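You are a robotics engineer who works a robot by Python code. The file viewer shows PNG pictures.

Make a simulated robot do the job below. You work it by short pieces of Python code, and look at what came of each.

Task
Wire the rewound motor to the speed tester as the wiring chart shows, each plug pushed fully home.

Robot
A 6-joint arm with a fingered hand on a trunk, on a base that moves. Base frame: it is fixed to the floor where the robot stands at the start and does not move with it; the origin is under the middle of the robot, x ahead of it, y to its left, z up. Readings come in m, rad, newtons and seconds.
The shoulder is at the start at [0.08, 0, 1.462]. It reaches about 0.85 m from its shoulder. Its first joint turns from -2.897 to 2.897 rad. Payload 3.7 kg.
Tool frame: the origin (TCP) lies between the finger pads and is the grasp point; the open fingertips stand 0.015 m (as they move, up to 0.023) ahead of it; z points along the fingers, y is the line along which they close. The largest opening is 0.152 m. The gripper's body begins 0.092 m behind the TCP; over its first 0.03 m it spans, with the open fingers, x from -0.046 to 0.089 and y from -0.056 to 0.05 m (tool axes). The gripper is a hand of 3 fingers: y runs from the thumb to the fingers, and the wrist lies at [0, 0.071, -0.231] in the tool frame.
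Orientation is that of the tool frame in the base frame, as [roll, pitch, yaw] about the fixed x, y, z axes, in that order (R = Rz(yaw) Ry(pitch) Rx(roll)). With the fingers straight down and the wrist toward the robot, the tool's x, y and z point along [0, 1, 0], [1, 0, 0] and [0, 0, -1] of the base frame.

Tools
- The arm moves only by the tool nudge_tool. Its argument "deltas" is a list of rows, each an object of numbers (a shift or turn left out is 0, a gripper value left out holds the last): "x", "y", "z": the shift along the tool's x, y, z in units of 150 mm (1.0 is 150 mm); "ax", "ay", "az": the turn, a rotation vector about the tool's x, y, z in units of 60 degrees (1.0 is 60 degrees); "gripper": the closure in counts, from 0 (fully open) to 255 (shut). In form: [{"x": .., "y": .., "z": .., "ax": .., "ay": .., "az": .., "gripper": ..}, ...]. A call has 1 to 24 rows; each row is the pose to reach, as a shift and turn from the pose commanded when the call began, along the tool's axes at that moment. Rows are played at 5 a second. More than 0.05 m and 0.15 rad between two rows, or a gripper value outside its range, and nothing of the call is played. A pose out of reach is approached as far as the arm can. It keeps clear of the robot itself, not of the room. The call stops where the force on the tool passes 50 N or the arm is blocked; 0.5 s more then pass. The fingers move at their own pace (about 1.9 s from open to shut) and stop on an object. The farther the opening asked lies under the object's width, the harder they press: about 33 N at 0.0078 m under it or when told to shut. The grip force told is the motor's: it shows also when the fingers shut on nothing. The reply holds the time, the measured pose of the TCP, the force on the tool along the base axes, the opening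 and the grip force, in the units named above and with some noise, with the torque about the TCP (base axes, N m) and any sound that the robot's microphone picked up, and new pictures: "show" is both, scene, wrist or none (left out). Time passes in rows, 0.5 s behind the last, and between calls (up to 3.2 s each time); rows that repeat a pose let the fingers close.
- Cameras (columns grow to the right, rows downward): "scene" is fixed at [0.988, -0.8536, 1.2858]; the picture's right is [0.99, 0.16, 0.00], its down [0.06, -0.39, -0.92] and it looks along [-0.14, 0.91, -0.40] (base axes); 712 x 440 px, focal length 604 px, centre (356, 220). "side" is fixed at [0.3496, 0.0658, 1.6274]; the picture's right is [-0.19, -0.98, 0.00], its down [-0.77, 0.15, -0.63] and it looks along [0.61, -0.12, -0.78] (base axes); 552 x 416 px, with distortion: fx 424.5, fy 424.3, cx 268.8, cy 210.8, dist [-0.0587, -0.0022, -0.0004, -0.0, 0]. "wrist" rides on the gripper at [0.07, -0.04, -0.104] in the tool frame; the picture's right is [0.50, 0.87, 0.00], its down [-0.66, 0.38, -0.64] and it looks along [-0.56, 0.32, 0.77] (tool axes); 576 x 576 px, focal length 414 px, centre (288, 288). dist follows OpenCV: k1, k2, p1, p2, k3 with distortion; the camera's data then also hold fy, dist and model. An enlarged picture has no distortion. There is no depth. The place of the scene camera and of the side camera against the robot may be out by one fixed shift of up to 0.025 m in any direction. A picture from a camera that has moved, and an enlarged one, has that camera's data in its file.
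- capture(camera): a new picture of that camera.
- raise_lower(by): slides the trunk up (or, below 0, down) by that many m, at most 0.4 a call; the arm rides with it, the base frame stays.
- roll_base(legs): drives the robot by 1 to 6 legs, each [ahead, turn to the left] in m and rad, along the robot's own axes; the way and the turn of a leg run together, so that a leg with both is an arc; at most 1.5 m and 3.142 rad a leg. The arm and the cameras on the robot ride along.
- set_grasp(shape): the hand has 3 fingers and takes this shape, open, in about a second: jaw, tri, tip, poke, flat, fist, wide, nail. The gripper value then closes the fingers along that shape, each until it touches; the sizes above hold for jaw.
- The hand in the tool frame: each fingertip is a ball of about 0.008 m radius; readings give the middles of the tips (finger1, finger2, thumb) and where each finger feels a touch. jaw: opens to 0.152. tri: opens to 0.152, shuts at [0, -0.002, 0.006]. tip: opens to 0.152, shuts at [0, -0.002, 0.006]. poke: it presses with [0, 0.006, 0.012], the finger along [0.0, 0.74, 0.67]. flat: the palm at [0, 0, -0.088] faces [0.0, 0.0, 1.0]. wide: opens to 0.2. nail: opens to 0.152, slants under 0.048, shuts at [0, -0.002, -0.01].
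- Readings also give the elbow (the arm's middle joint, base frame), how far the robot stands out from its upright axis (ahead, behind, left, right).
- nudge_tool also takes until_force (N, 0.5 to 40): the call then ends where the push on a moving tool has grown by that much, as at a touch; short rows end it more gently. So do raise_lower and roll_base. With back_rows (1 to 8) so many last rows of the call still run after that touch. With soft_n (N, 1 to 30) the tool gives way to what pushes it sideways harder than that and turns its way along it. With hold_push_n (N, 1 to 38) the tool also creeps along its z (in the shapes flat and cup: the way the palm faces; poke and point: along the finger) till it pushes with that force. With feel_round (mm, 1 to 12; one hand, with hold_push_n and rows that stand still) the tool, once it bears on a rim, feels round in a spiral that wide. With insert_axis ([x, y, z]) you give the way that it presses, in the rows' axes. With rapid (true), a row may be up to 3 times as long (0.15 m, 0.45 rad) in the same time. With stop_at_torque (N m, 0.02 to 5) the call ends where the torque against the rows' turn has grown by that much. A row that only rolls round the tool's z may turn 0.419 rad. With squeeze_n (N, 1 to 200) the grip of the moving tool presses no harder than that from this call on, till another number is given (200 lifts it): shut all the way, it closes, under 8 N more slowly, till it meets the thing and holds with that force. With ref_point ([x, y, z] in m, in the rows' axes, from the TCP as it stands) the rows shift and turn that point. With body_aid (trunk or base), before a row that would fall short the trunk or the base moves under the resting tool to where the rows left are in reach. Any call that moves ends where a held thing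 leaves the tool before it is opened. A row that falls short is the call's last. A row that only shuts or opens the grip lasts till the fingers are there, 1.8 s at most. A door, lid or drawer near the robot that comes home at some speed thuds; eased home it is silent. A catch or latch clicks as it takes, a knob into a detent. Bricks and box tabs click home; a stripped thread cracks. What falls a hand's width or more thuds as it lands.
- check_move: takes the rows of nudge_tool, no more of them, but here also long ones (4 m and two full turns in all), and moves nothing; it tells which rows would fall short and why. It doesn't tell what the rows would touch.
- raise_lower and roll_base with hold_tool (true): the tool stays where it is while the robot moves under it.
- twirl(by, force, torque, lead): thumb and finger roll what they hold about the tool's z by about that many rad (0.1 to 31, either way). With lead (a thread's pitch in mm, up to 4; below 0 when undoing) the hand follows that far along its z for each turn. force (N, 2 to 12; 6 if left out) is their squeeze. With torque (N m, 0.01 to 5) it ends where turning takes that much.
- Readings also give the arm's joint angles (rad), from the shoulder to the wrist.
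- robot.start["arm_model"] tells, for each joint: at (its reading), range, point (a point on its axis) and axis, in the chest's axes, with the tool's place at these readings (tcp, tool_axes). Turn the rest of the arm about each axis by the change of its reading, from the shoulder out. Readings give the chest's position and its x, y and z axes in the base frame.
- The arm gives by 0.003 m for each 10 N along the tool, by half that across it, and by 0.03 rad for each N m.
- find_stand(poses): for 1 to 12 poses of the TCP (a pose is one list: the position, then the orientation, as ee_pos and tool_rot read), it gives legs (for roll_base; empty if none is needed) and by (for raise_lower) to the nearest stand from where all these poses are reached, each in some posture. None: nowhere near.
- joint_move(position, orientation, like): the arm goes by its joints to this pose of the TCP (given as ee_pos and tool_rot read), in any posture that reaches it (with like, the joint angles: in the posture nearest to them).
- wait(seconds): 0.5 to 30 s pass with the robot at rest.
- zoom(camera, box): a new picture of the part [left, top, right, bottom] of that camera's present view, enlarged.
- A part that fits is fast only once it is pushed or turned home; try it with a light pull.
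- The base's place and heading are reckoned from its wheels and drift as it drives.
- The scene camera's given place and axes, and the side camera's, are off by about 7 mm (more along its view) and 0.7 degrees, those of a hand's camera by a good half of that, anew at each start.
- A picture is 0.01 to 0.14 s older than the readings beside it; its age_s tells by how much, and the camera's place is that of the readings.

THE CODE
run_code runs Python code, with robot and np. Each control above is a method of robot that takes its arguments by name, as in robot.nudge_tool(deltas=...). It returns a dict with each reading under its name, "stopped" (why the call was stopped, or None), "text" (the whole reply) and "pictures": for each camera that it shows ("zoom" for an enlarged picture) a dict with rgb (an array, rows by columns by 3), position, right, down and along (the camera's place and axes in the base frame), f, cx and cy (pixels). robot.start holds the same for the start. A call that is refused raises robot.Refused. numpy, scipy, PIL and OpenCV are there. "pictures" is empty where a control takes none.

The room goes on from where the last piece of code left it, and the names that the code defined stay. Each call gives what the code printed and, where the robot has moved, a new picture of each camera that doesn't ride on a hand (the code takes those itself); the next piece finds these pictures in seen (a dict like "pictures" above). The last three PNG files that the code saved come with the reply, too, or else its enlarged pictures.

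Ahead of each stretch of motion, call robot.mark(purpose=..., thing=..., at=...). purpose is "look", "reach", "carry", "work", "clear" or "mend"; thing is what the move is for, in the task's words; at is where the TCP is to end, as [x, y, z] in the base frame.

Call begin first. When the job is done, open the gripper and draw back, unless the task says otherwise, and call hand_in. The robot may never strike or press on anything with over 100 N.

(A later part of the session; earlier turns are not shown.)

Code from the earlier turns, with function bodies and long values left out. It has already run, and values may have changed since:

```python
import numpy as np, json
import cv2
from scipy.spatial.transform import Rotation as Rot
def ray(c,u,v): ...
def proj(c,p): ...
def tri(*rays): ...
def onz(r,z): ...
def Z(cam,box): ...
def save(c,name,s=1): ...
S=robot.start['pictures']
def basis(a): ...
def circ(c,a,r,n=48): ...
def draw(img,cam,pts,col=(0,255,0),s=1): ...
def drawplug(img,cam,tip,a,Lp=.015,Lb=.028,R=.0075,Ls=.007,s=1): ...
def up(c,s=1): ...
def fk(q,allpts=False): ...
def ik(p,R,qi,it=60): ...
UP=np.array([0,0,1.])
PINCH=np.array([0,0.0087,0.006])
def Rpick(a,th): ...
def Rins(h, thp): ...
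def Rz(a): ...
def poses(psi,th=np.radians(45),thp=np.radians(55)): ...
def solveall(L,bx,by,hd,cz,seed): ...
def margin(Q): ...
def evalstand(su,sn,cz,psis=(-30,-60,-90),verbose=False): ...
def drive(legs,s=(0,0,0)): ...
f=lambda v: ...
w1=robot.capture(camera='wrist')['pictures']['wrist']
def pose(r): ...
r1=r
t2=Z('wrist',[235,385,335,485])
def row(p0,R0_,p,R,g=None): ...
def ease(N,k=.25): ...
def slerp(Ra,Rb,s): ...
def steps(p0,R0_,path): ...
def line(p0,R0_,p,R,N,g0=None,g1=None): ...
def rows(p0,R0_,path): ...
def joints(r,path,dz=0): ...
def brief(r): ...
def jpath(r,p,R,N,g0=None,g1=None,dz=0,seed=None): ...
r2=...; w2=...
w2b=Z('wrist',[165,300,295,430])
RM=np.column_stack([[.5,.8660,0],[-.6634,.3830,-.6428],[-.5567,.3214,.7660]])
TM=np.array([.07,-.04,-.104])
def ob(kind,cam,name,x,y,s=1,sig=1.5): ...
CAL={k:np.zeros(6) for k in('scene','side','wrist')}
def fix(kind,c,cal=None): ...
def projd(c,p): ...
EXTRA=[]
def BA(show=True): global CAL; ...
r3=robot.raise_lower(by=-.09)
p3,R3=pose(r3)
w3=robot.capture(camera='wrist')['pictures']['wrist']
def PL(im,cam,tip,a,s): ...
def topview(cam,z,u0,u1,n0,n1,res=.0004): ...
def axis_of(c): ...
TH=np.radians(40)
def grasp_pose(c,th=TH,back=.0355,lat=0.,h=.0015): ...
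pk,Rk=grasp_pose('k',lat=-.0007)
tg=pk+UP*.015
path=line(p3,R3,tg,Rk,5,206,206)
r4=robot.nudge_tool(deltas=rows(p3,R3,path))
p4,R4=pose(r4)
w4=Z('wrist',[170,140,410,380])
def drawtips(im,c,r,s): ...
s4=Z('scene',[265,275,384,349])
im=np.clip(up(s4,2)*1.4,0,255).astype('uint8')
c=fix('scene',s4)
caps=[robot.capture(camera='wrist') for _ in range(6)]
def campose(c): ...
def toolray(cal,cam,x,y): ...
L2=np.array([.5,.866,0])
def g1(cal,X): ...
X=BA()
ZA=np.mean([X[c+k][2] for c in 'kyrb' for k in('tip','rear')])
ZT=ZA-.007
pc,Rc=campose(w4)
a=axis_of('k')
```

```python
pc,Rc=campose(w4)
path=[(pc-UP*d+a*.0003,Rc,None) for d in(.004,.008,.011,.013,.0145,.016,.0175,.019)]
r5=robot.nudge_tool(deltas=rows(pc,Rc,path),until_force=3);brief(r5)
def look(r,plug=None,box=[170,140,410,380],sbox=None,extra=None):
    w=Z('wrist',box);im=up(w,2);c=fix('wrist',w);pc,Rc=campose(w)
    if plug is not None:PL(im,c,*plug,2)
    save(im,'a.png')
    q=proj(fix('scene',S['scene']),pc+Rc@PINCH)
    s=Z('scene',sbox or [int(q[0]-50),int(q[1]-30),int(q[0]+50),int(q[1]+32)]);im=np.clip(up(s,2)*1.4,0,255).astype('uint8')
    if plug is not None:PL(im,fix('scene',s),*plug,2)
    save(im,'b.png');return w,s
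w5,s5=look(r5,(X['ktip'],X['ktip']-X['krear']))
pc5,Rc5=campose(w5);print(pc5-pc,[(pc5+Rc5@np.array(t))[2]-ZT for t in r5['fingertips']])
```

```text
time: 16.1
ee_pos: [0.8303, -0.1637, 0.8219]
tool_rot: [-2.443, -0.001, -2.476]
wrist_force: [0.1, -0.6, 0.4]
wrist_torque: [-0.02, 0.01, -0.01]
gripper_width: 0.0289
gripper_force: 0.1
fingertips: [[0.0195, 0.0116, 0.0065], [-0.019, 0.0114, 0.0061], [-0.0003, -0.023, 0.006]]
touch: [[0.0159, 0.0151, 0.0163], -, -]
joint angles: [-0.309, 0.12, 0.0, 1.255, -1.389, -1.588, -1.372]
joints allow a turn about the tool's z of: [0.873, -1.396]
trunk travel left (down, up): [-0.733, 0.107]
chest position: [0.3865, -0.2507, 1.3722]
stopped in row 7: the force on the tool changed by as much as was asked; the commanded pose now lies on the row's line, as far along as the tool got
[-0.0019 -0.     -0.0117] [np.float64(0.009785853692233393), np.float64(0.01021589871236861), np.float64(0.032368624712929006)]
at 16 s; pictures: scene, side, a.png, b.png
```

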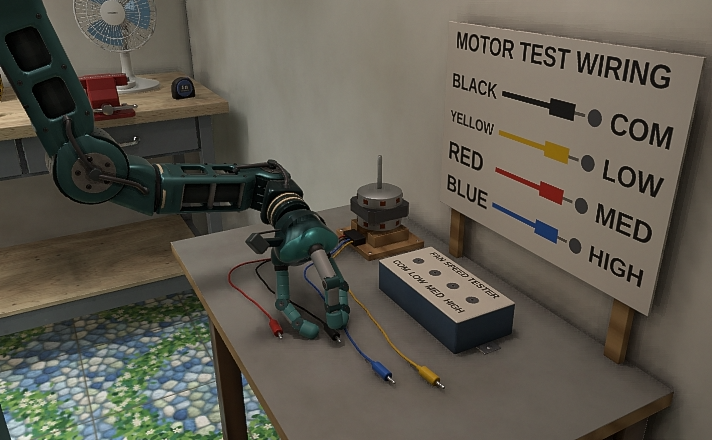

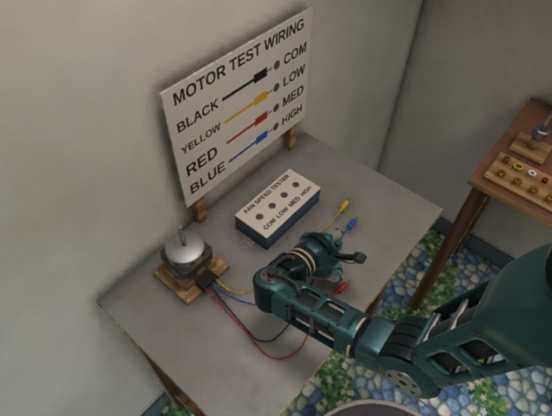

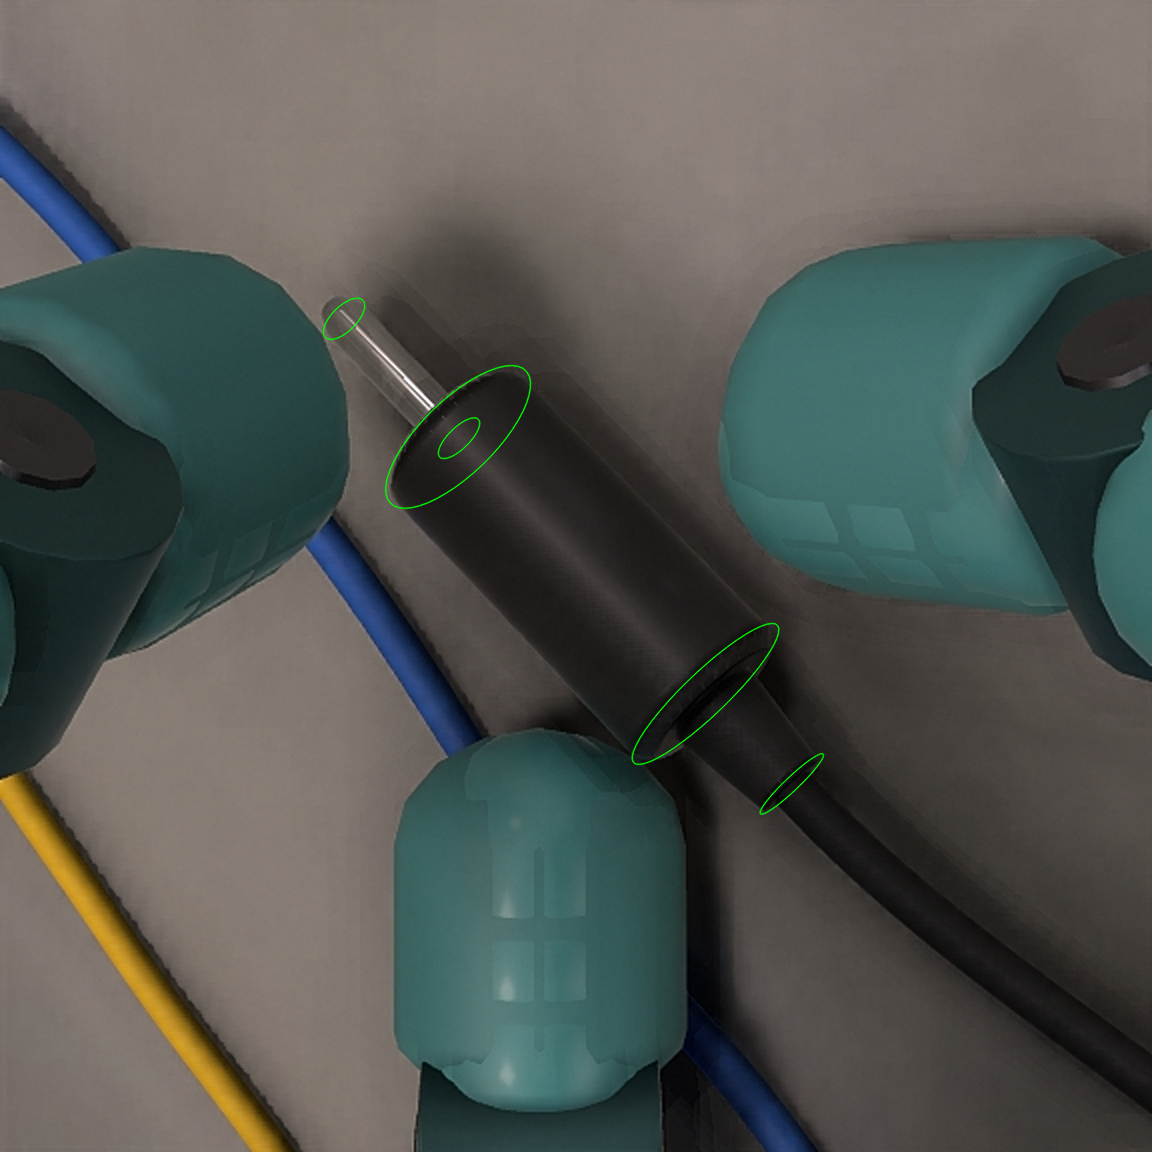

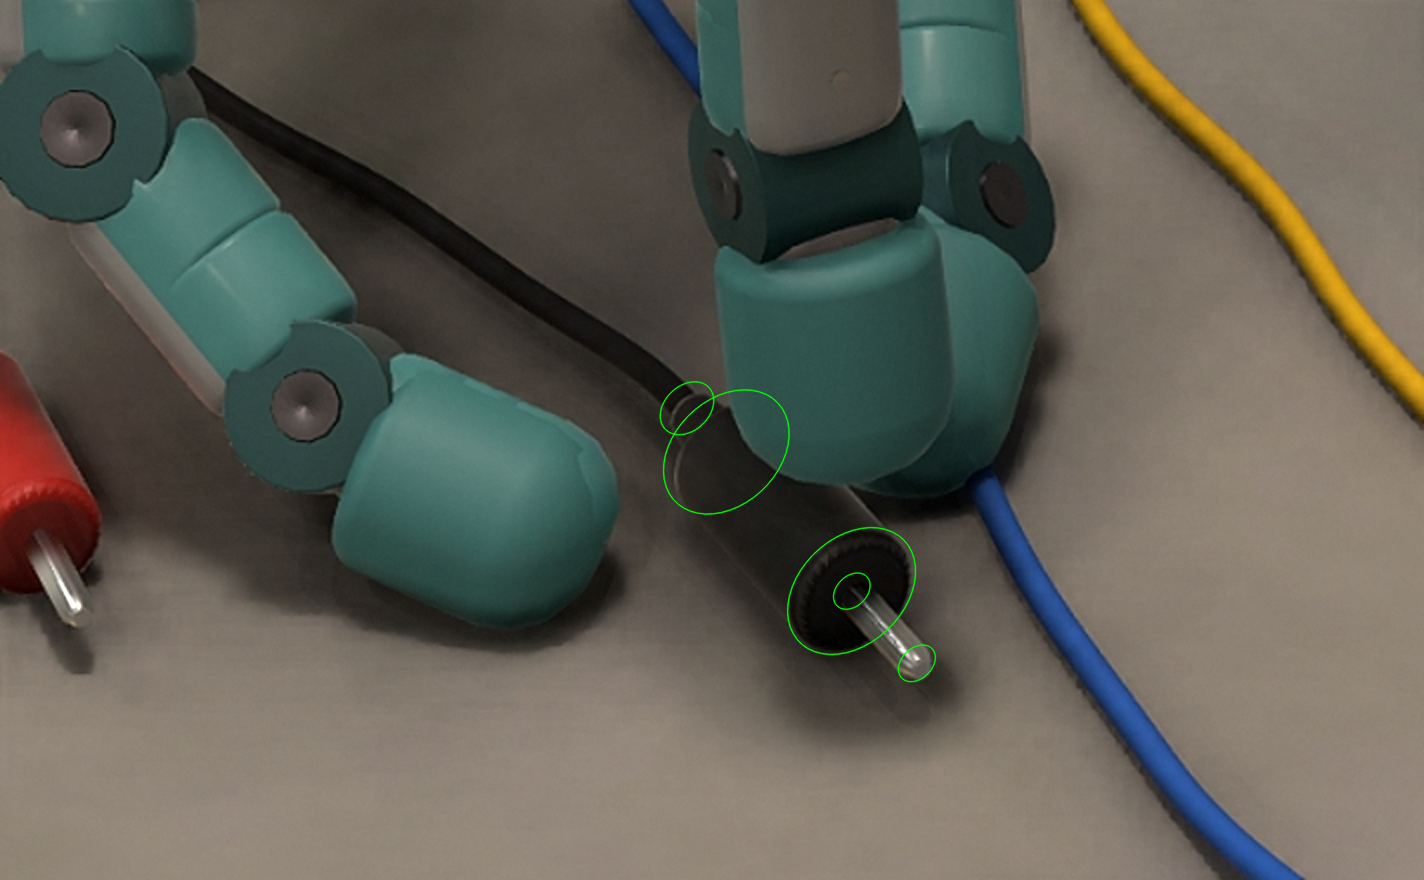

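```python
F=np.column_stack([a,np.cross(UP,a),UP]);rel=(X['ktip']-(pc5+Rc5@PINCH))@F;print(rel)
d=a*(rel[0]-.036)+F[:,1]*rel[1]*.6-UP*.0013
robot.mark(purpose='reach',thing='black plug',at=[float(x) for x in pc5+d])
path=[(pc5+d,Rc5,255)]*3
r6=robot.nudge_tool(deltas=rows(pc5,Rc5,path),squeeze_n=15);brief(r6)
w6,s6=look(r6,(X['ktip'],X['ktip']-X['krear']))
pc6,Rc6=campose(w6);print(pc6-pc5,[(pc6+Rc6@np.array(t))[2]-ZT for t in r6['fingertips']])
```

```text
[ 0.0374  0.0027 -0.0054]
time: 17.1
ee_pos: [0.8315, -0.1639, 0.8208]
tool_rot: [-2.443, -0.001, -2.476]
wrist_force: [-0.3, 1.2, 0.6]
mean force: [-0.3, 0.0, -0.22]
wrist_torque: [0.0, -0.02, -0.03]
gripper_width: 0.0059
gripper_force: 0.1
fingertips: [[0.0127, 0.0071, 0.0071], [-0.0118, 0.0081, 0.0073], [-0.0002, -0.0107, 0.0056]]
touch: [[0.0063, 0.0092, 0.0108], [-0.0052, 0.0075, 0.0089], -]
joint angles: [-0.307, 0.124, 0.0, 1.25, -1.389, -1.585, -1.368]
joints allow a turn about the tool's z of: [0.873, -1.396]
trunk travel left (down, up): [-0.733, 0.107]
chest position: [0.3865, -0.2507, 1.3723]
[ 0.0011  0.0006 -0.0021] [np.float64(0.010141927372715909), np.float64(0.009348136432583365), np.float64(0.022721623452046535)]
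at 17 s; pictures: scene, side, a.png, b.png
```

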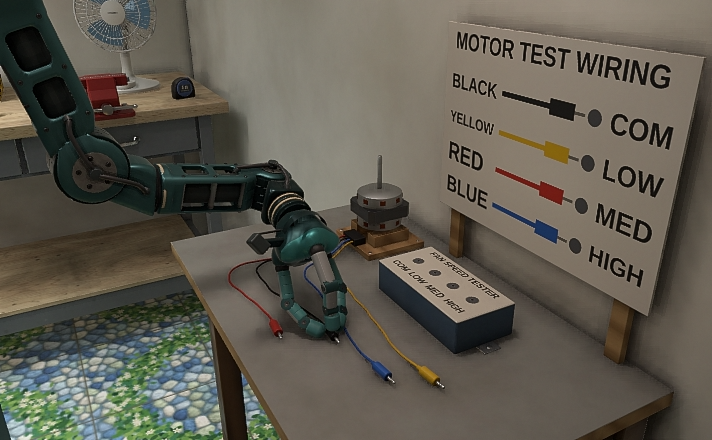

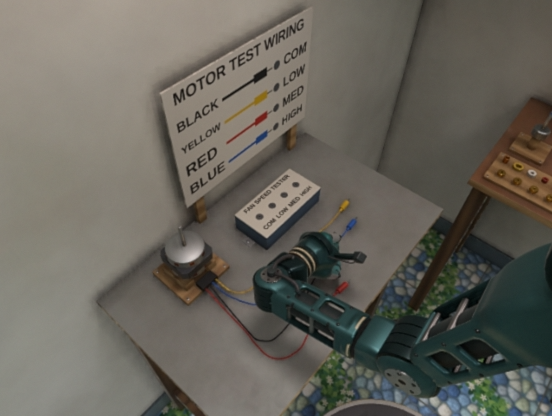

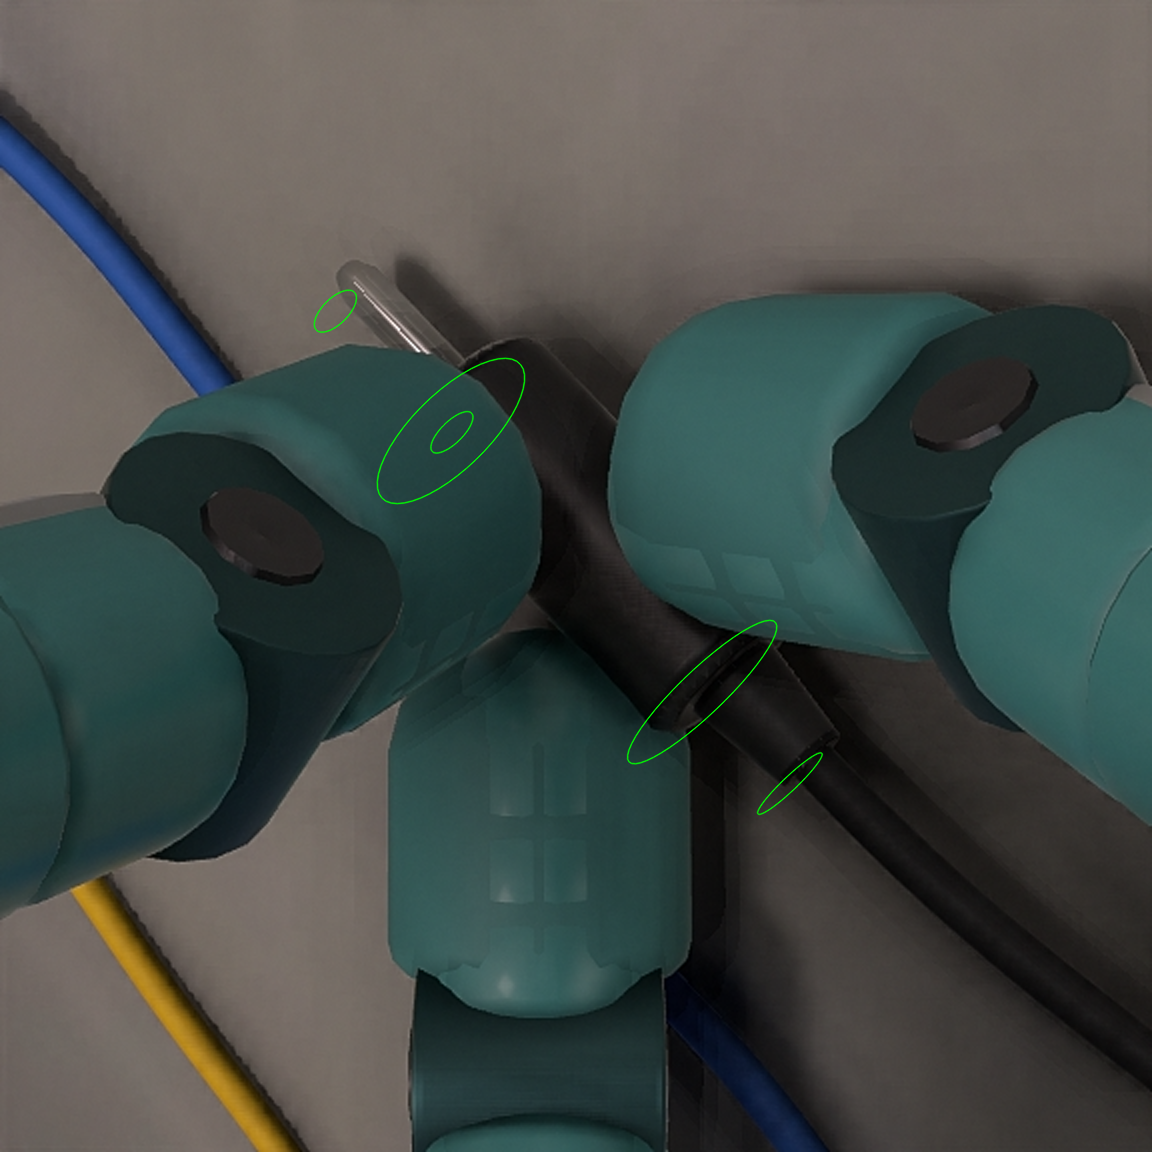

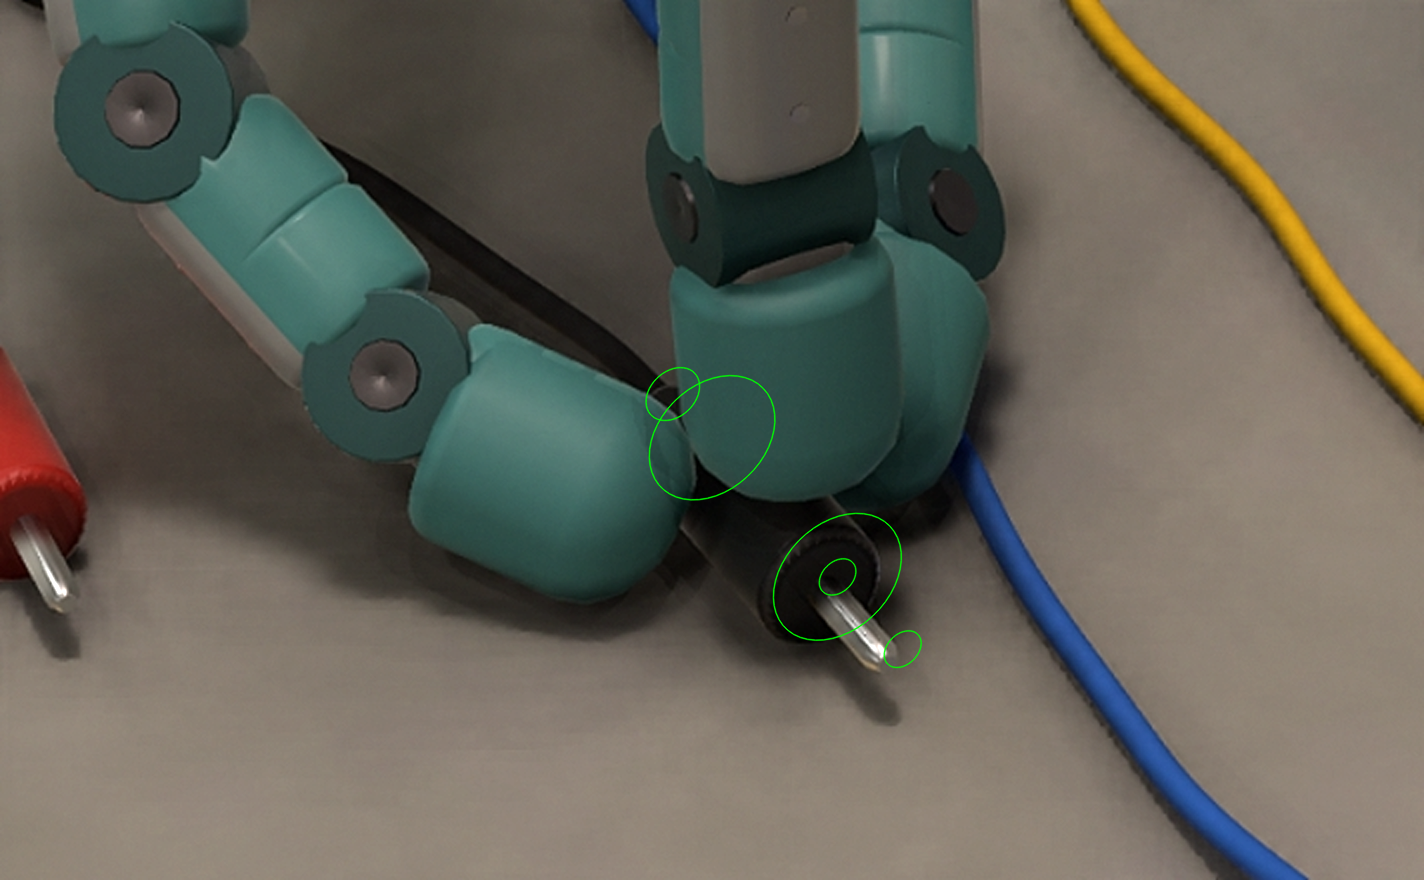

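```python
r7=robot.wait(seconds=0.5);brief(r7)
w7,s7=look(r7)
```

```text
time: 17.7
ee_pos: [0.8315, -0.164, 0.8206]
tool_rot: [-2.445, -0.001, -2.477]
wrist_force: [-0.8, 0.3, -0.5]
mean force: [0.06, 0.4, 0.36]
wrist_torque: [-0.02, -0.01, -0.03]
gripper_width: 0.0059
gripper_force: 14.7
fingertips: [[0.0102, 0.0058, 0.0045], [-0.0098, 0.0054, 0.006], [-0.0003, -0.0026, 0.0019]]
touch: [[0.0048, 0.0061, 0.0058], [-0.0055, 0.0057, 0.0057], -]
joint angles: [-0.305, 0.124, 0.0, 1.25, -1.389, -1.585, -1.368]
trunk travel left (down, up): [-0.733, 0.107]
chest position: [0.3866, -0.2507, 1.3722]
at 18 s; pictures: scene, side, a.png, b.png
```

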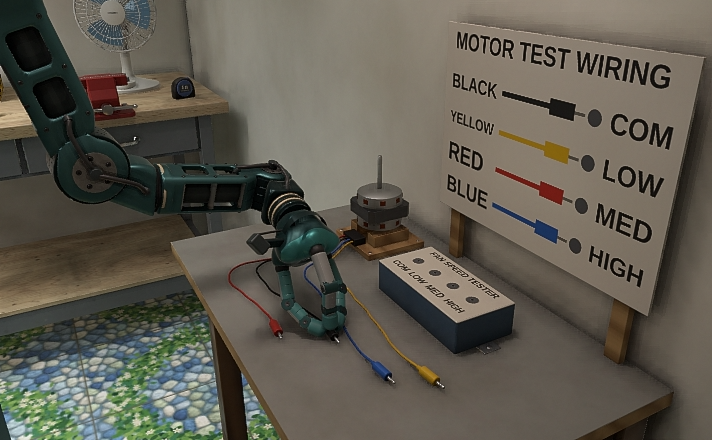

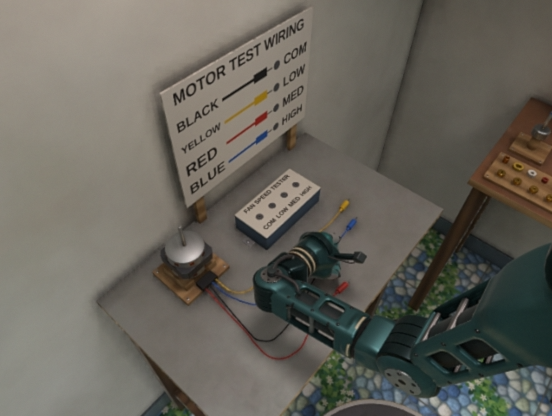

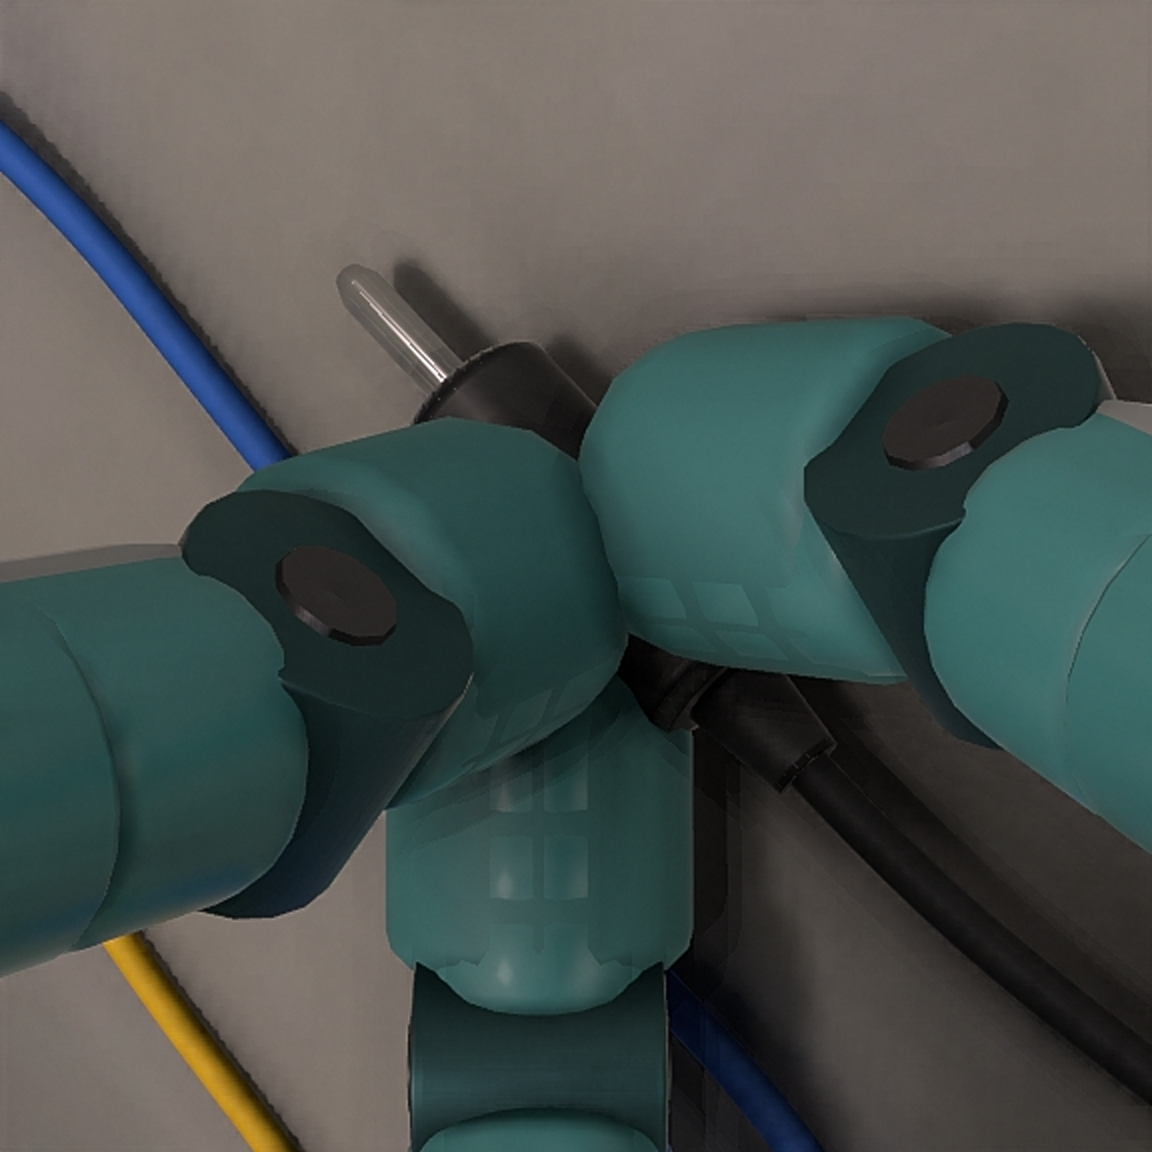

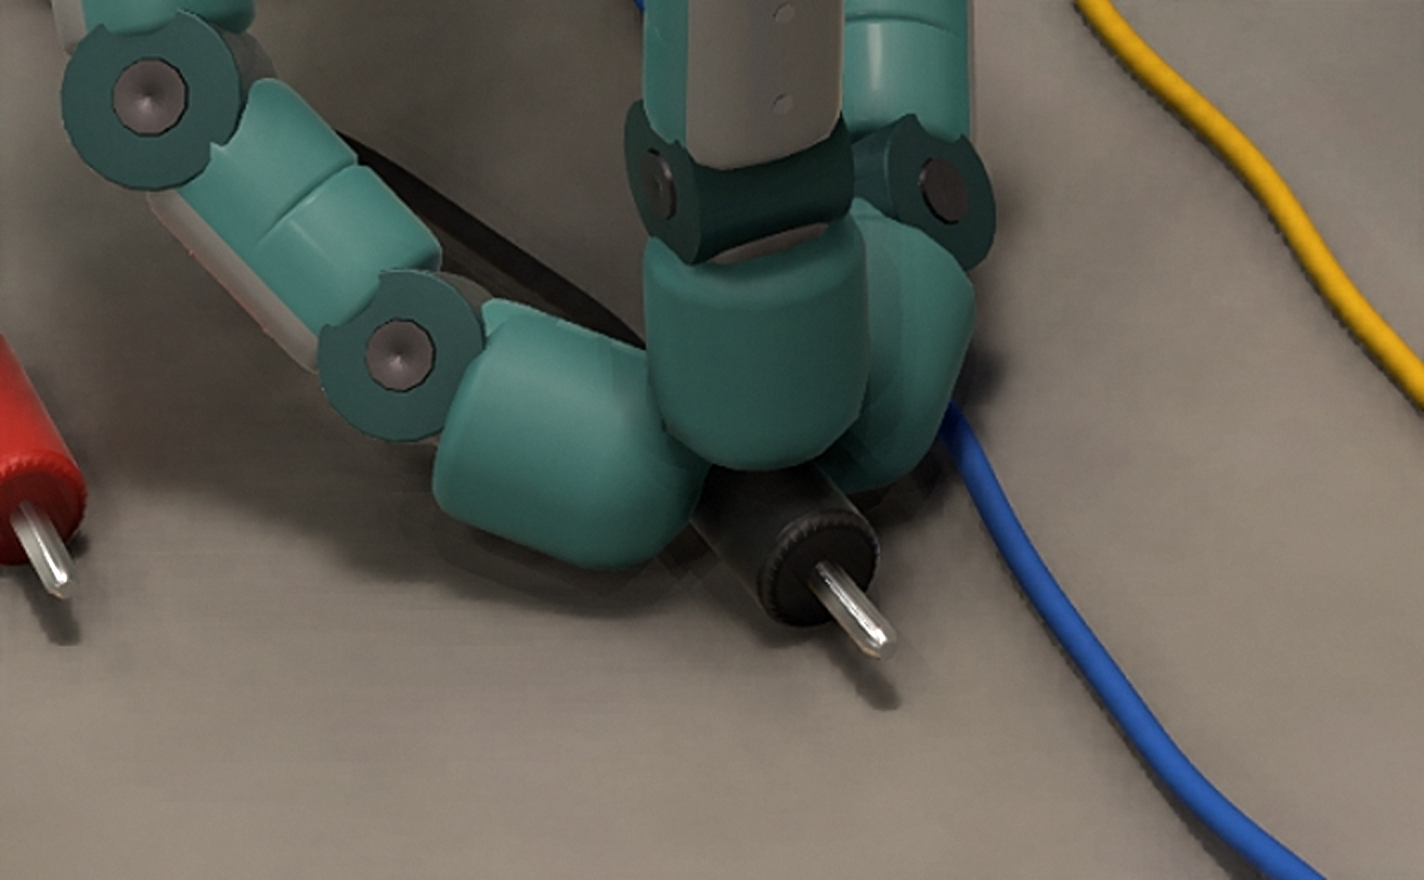

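```python
def gam(im,g=.5): return (255*(np.asarray(im)/255.)**g).astype('uint8')
save(gam(up(w6,2))[250:950,250:950],'a.png',1.5)
z7=Z('wrist',[265,245,355,335]);save(gam(up(z7,2)),'b.png')
z8=Z('scene',[300,305,350,350]);save(gam(up(z8,2)),'c.png')
```

```text
at 18 s; pictures: a.png, b.png, c.png
```

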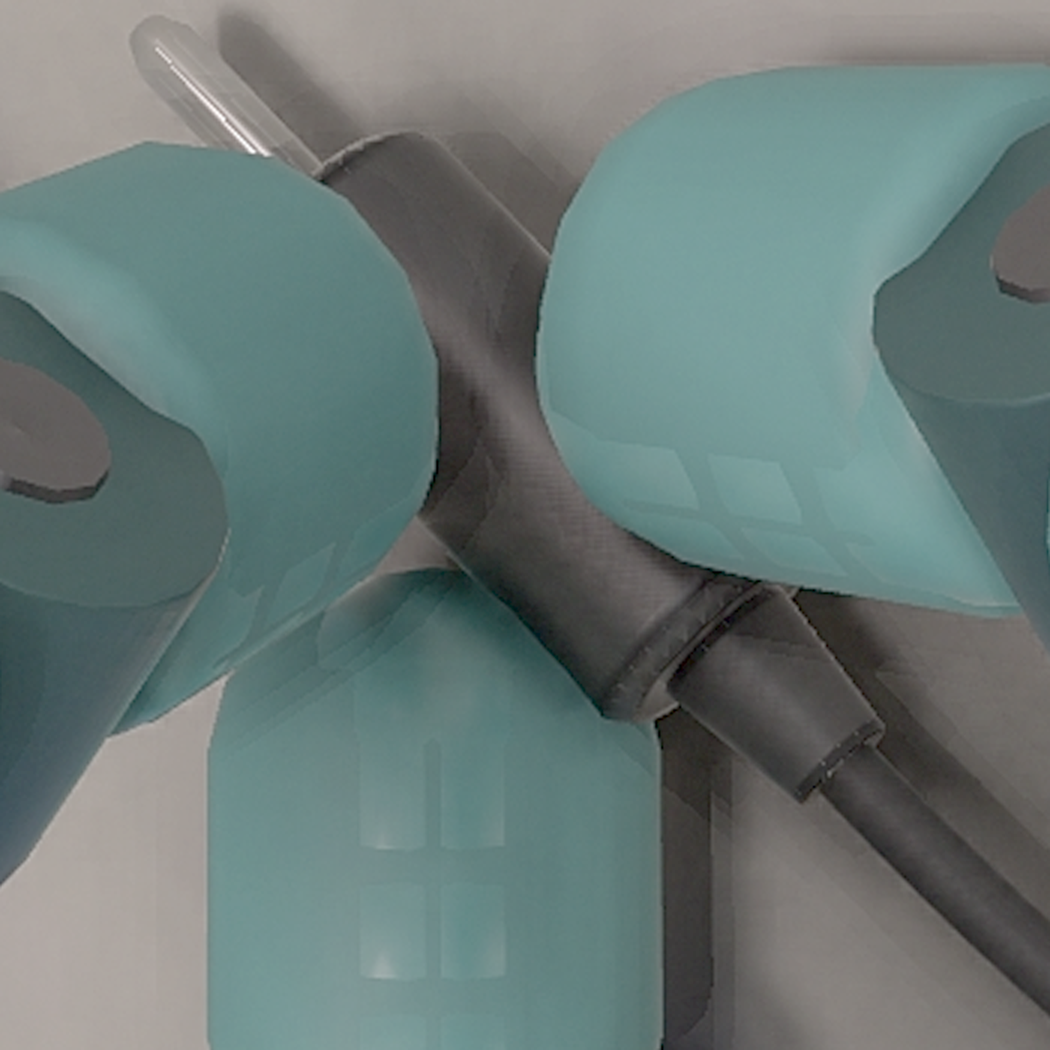

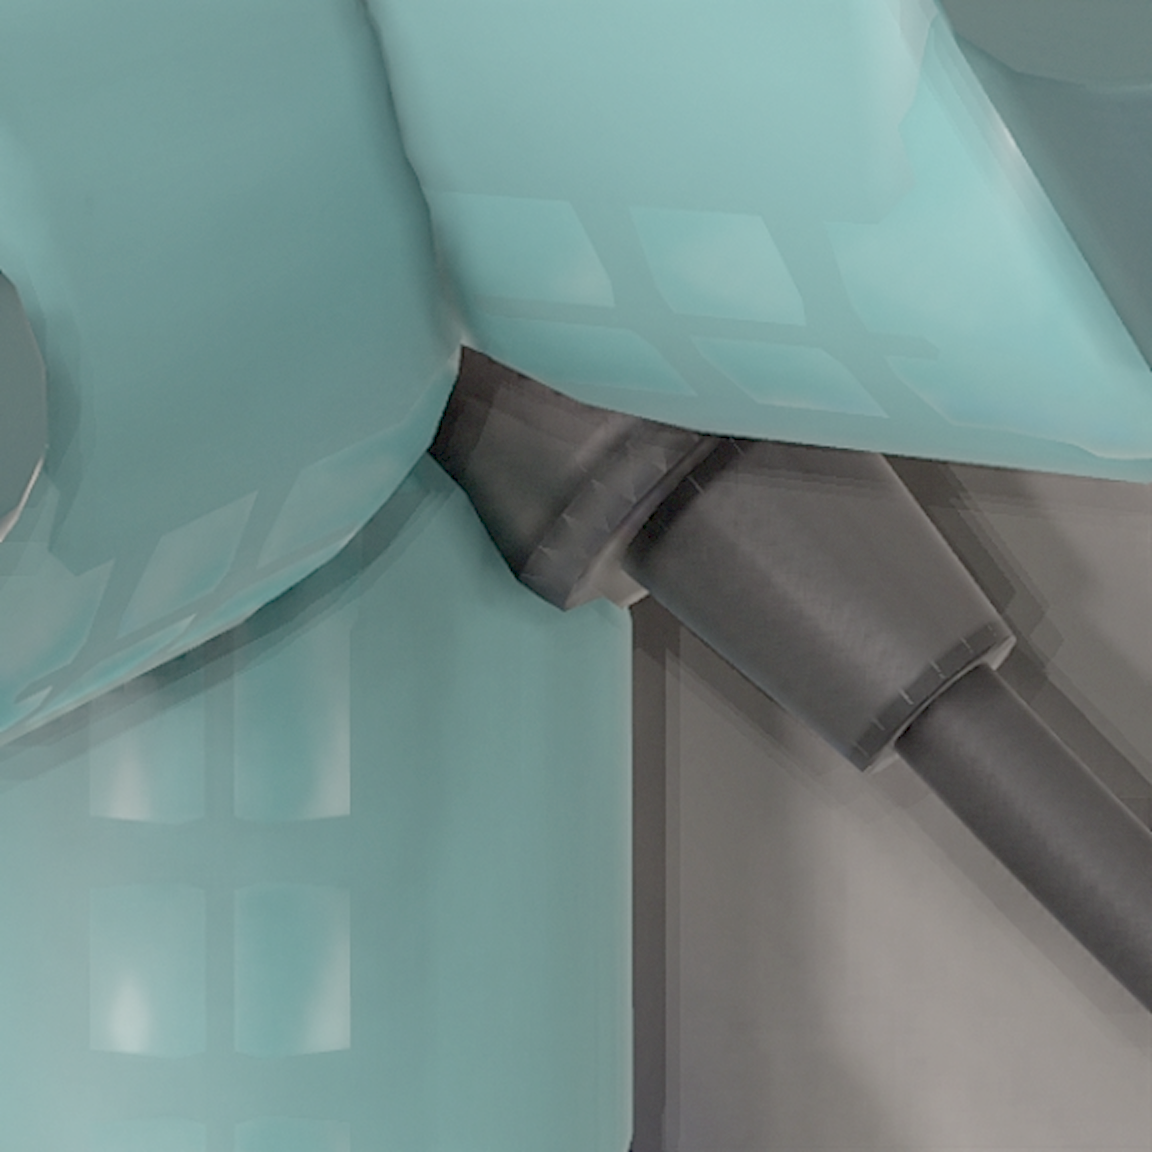

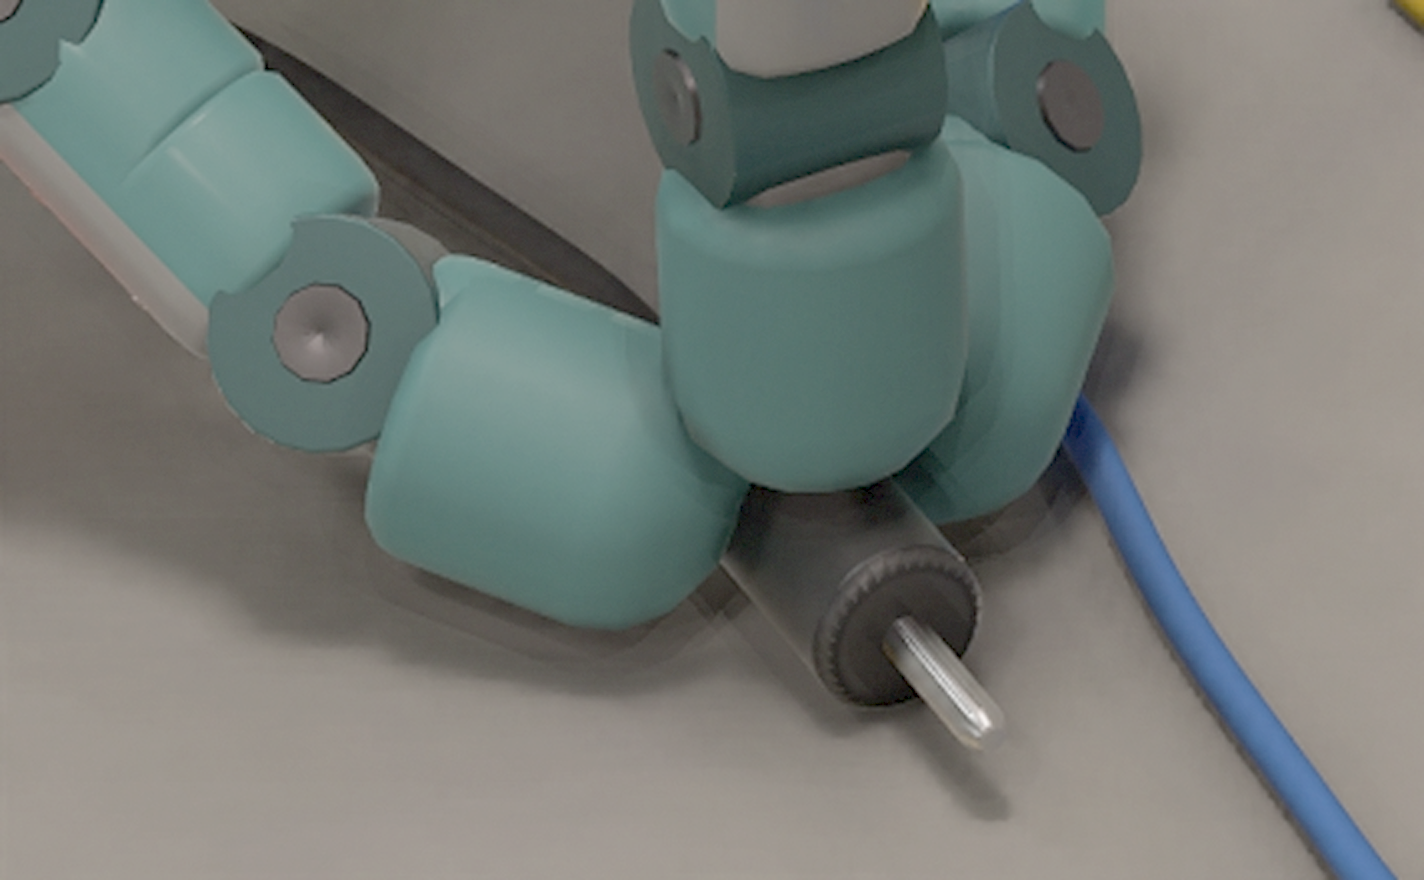

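```python
pc7,Rc7=campose(w7)
robot.mark(purpose='carry',thing='black plug',at=[float(x) for x in X['COM']+UP*.05])
r8=robot.nudge_tool(deltas=rows(pc7,Rc7,[(pc7+UP*d,Rc7,None) for d in(.003,.008,.014)]));brief(r8)
w8,s8=look(r8)
```

```text
time: 18.8
ee_pos: [0.831, -0.1651, 0.8339]
tool_rot: [-2.445, -0.001, -2.477]
wrist_force: [1.0, -0.5, 0.1]
wrist_torque: [0.0, 0.0, 0.05]
gripper_width: 0.005
gripper_force: 14.7
fingertips: [[0.0102, 0.0058, 0.0045], [-0.0087, 0.0052, 0.0052], [-0.0002, 0.0008, 0.0013]]
touch: [[0.0049, 0.0078, 0.011], [-0.0049, 0.0075, 0.01], [-0.001, 0.0031, 0.0081]]
joint angles: [-0.304, 0.108, 0.0, 1.323, -1.389, -1.592, -1.428]
joints allow a turn about the tool's z of: [0.698, -1.222]
trunk travel left (down, up): [-0.733, 0.107]
chest position: [0.3867, -0.2507, 1.3722]
at 19 s; pictures: scene, side, a.png, b.png
```

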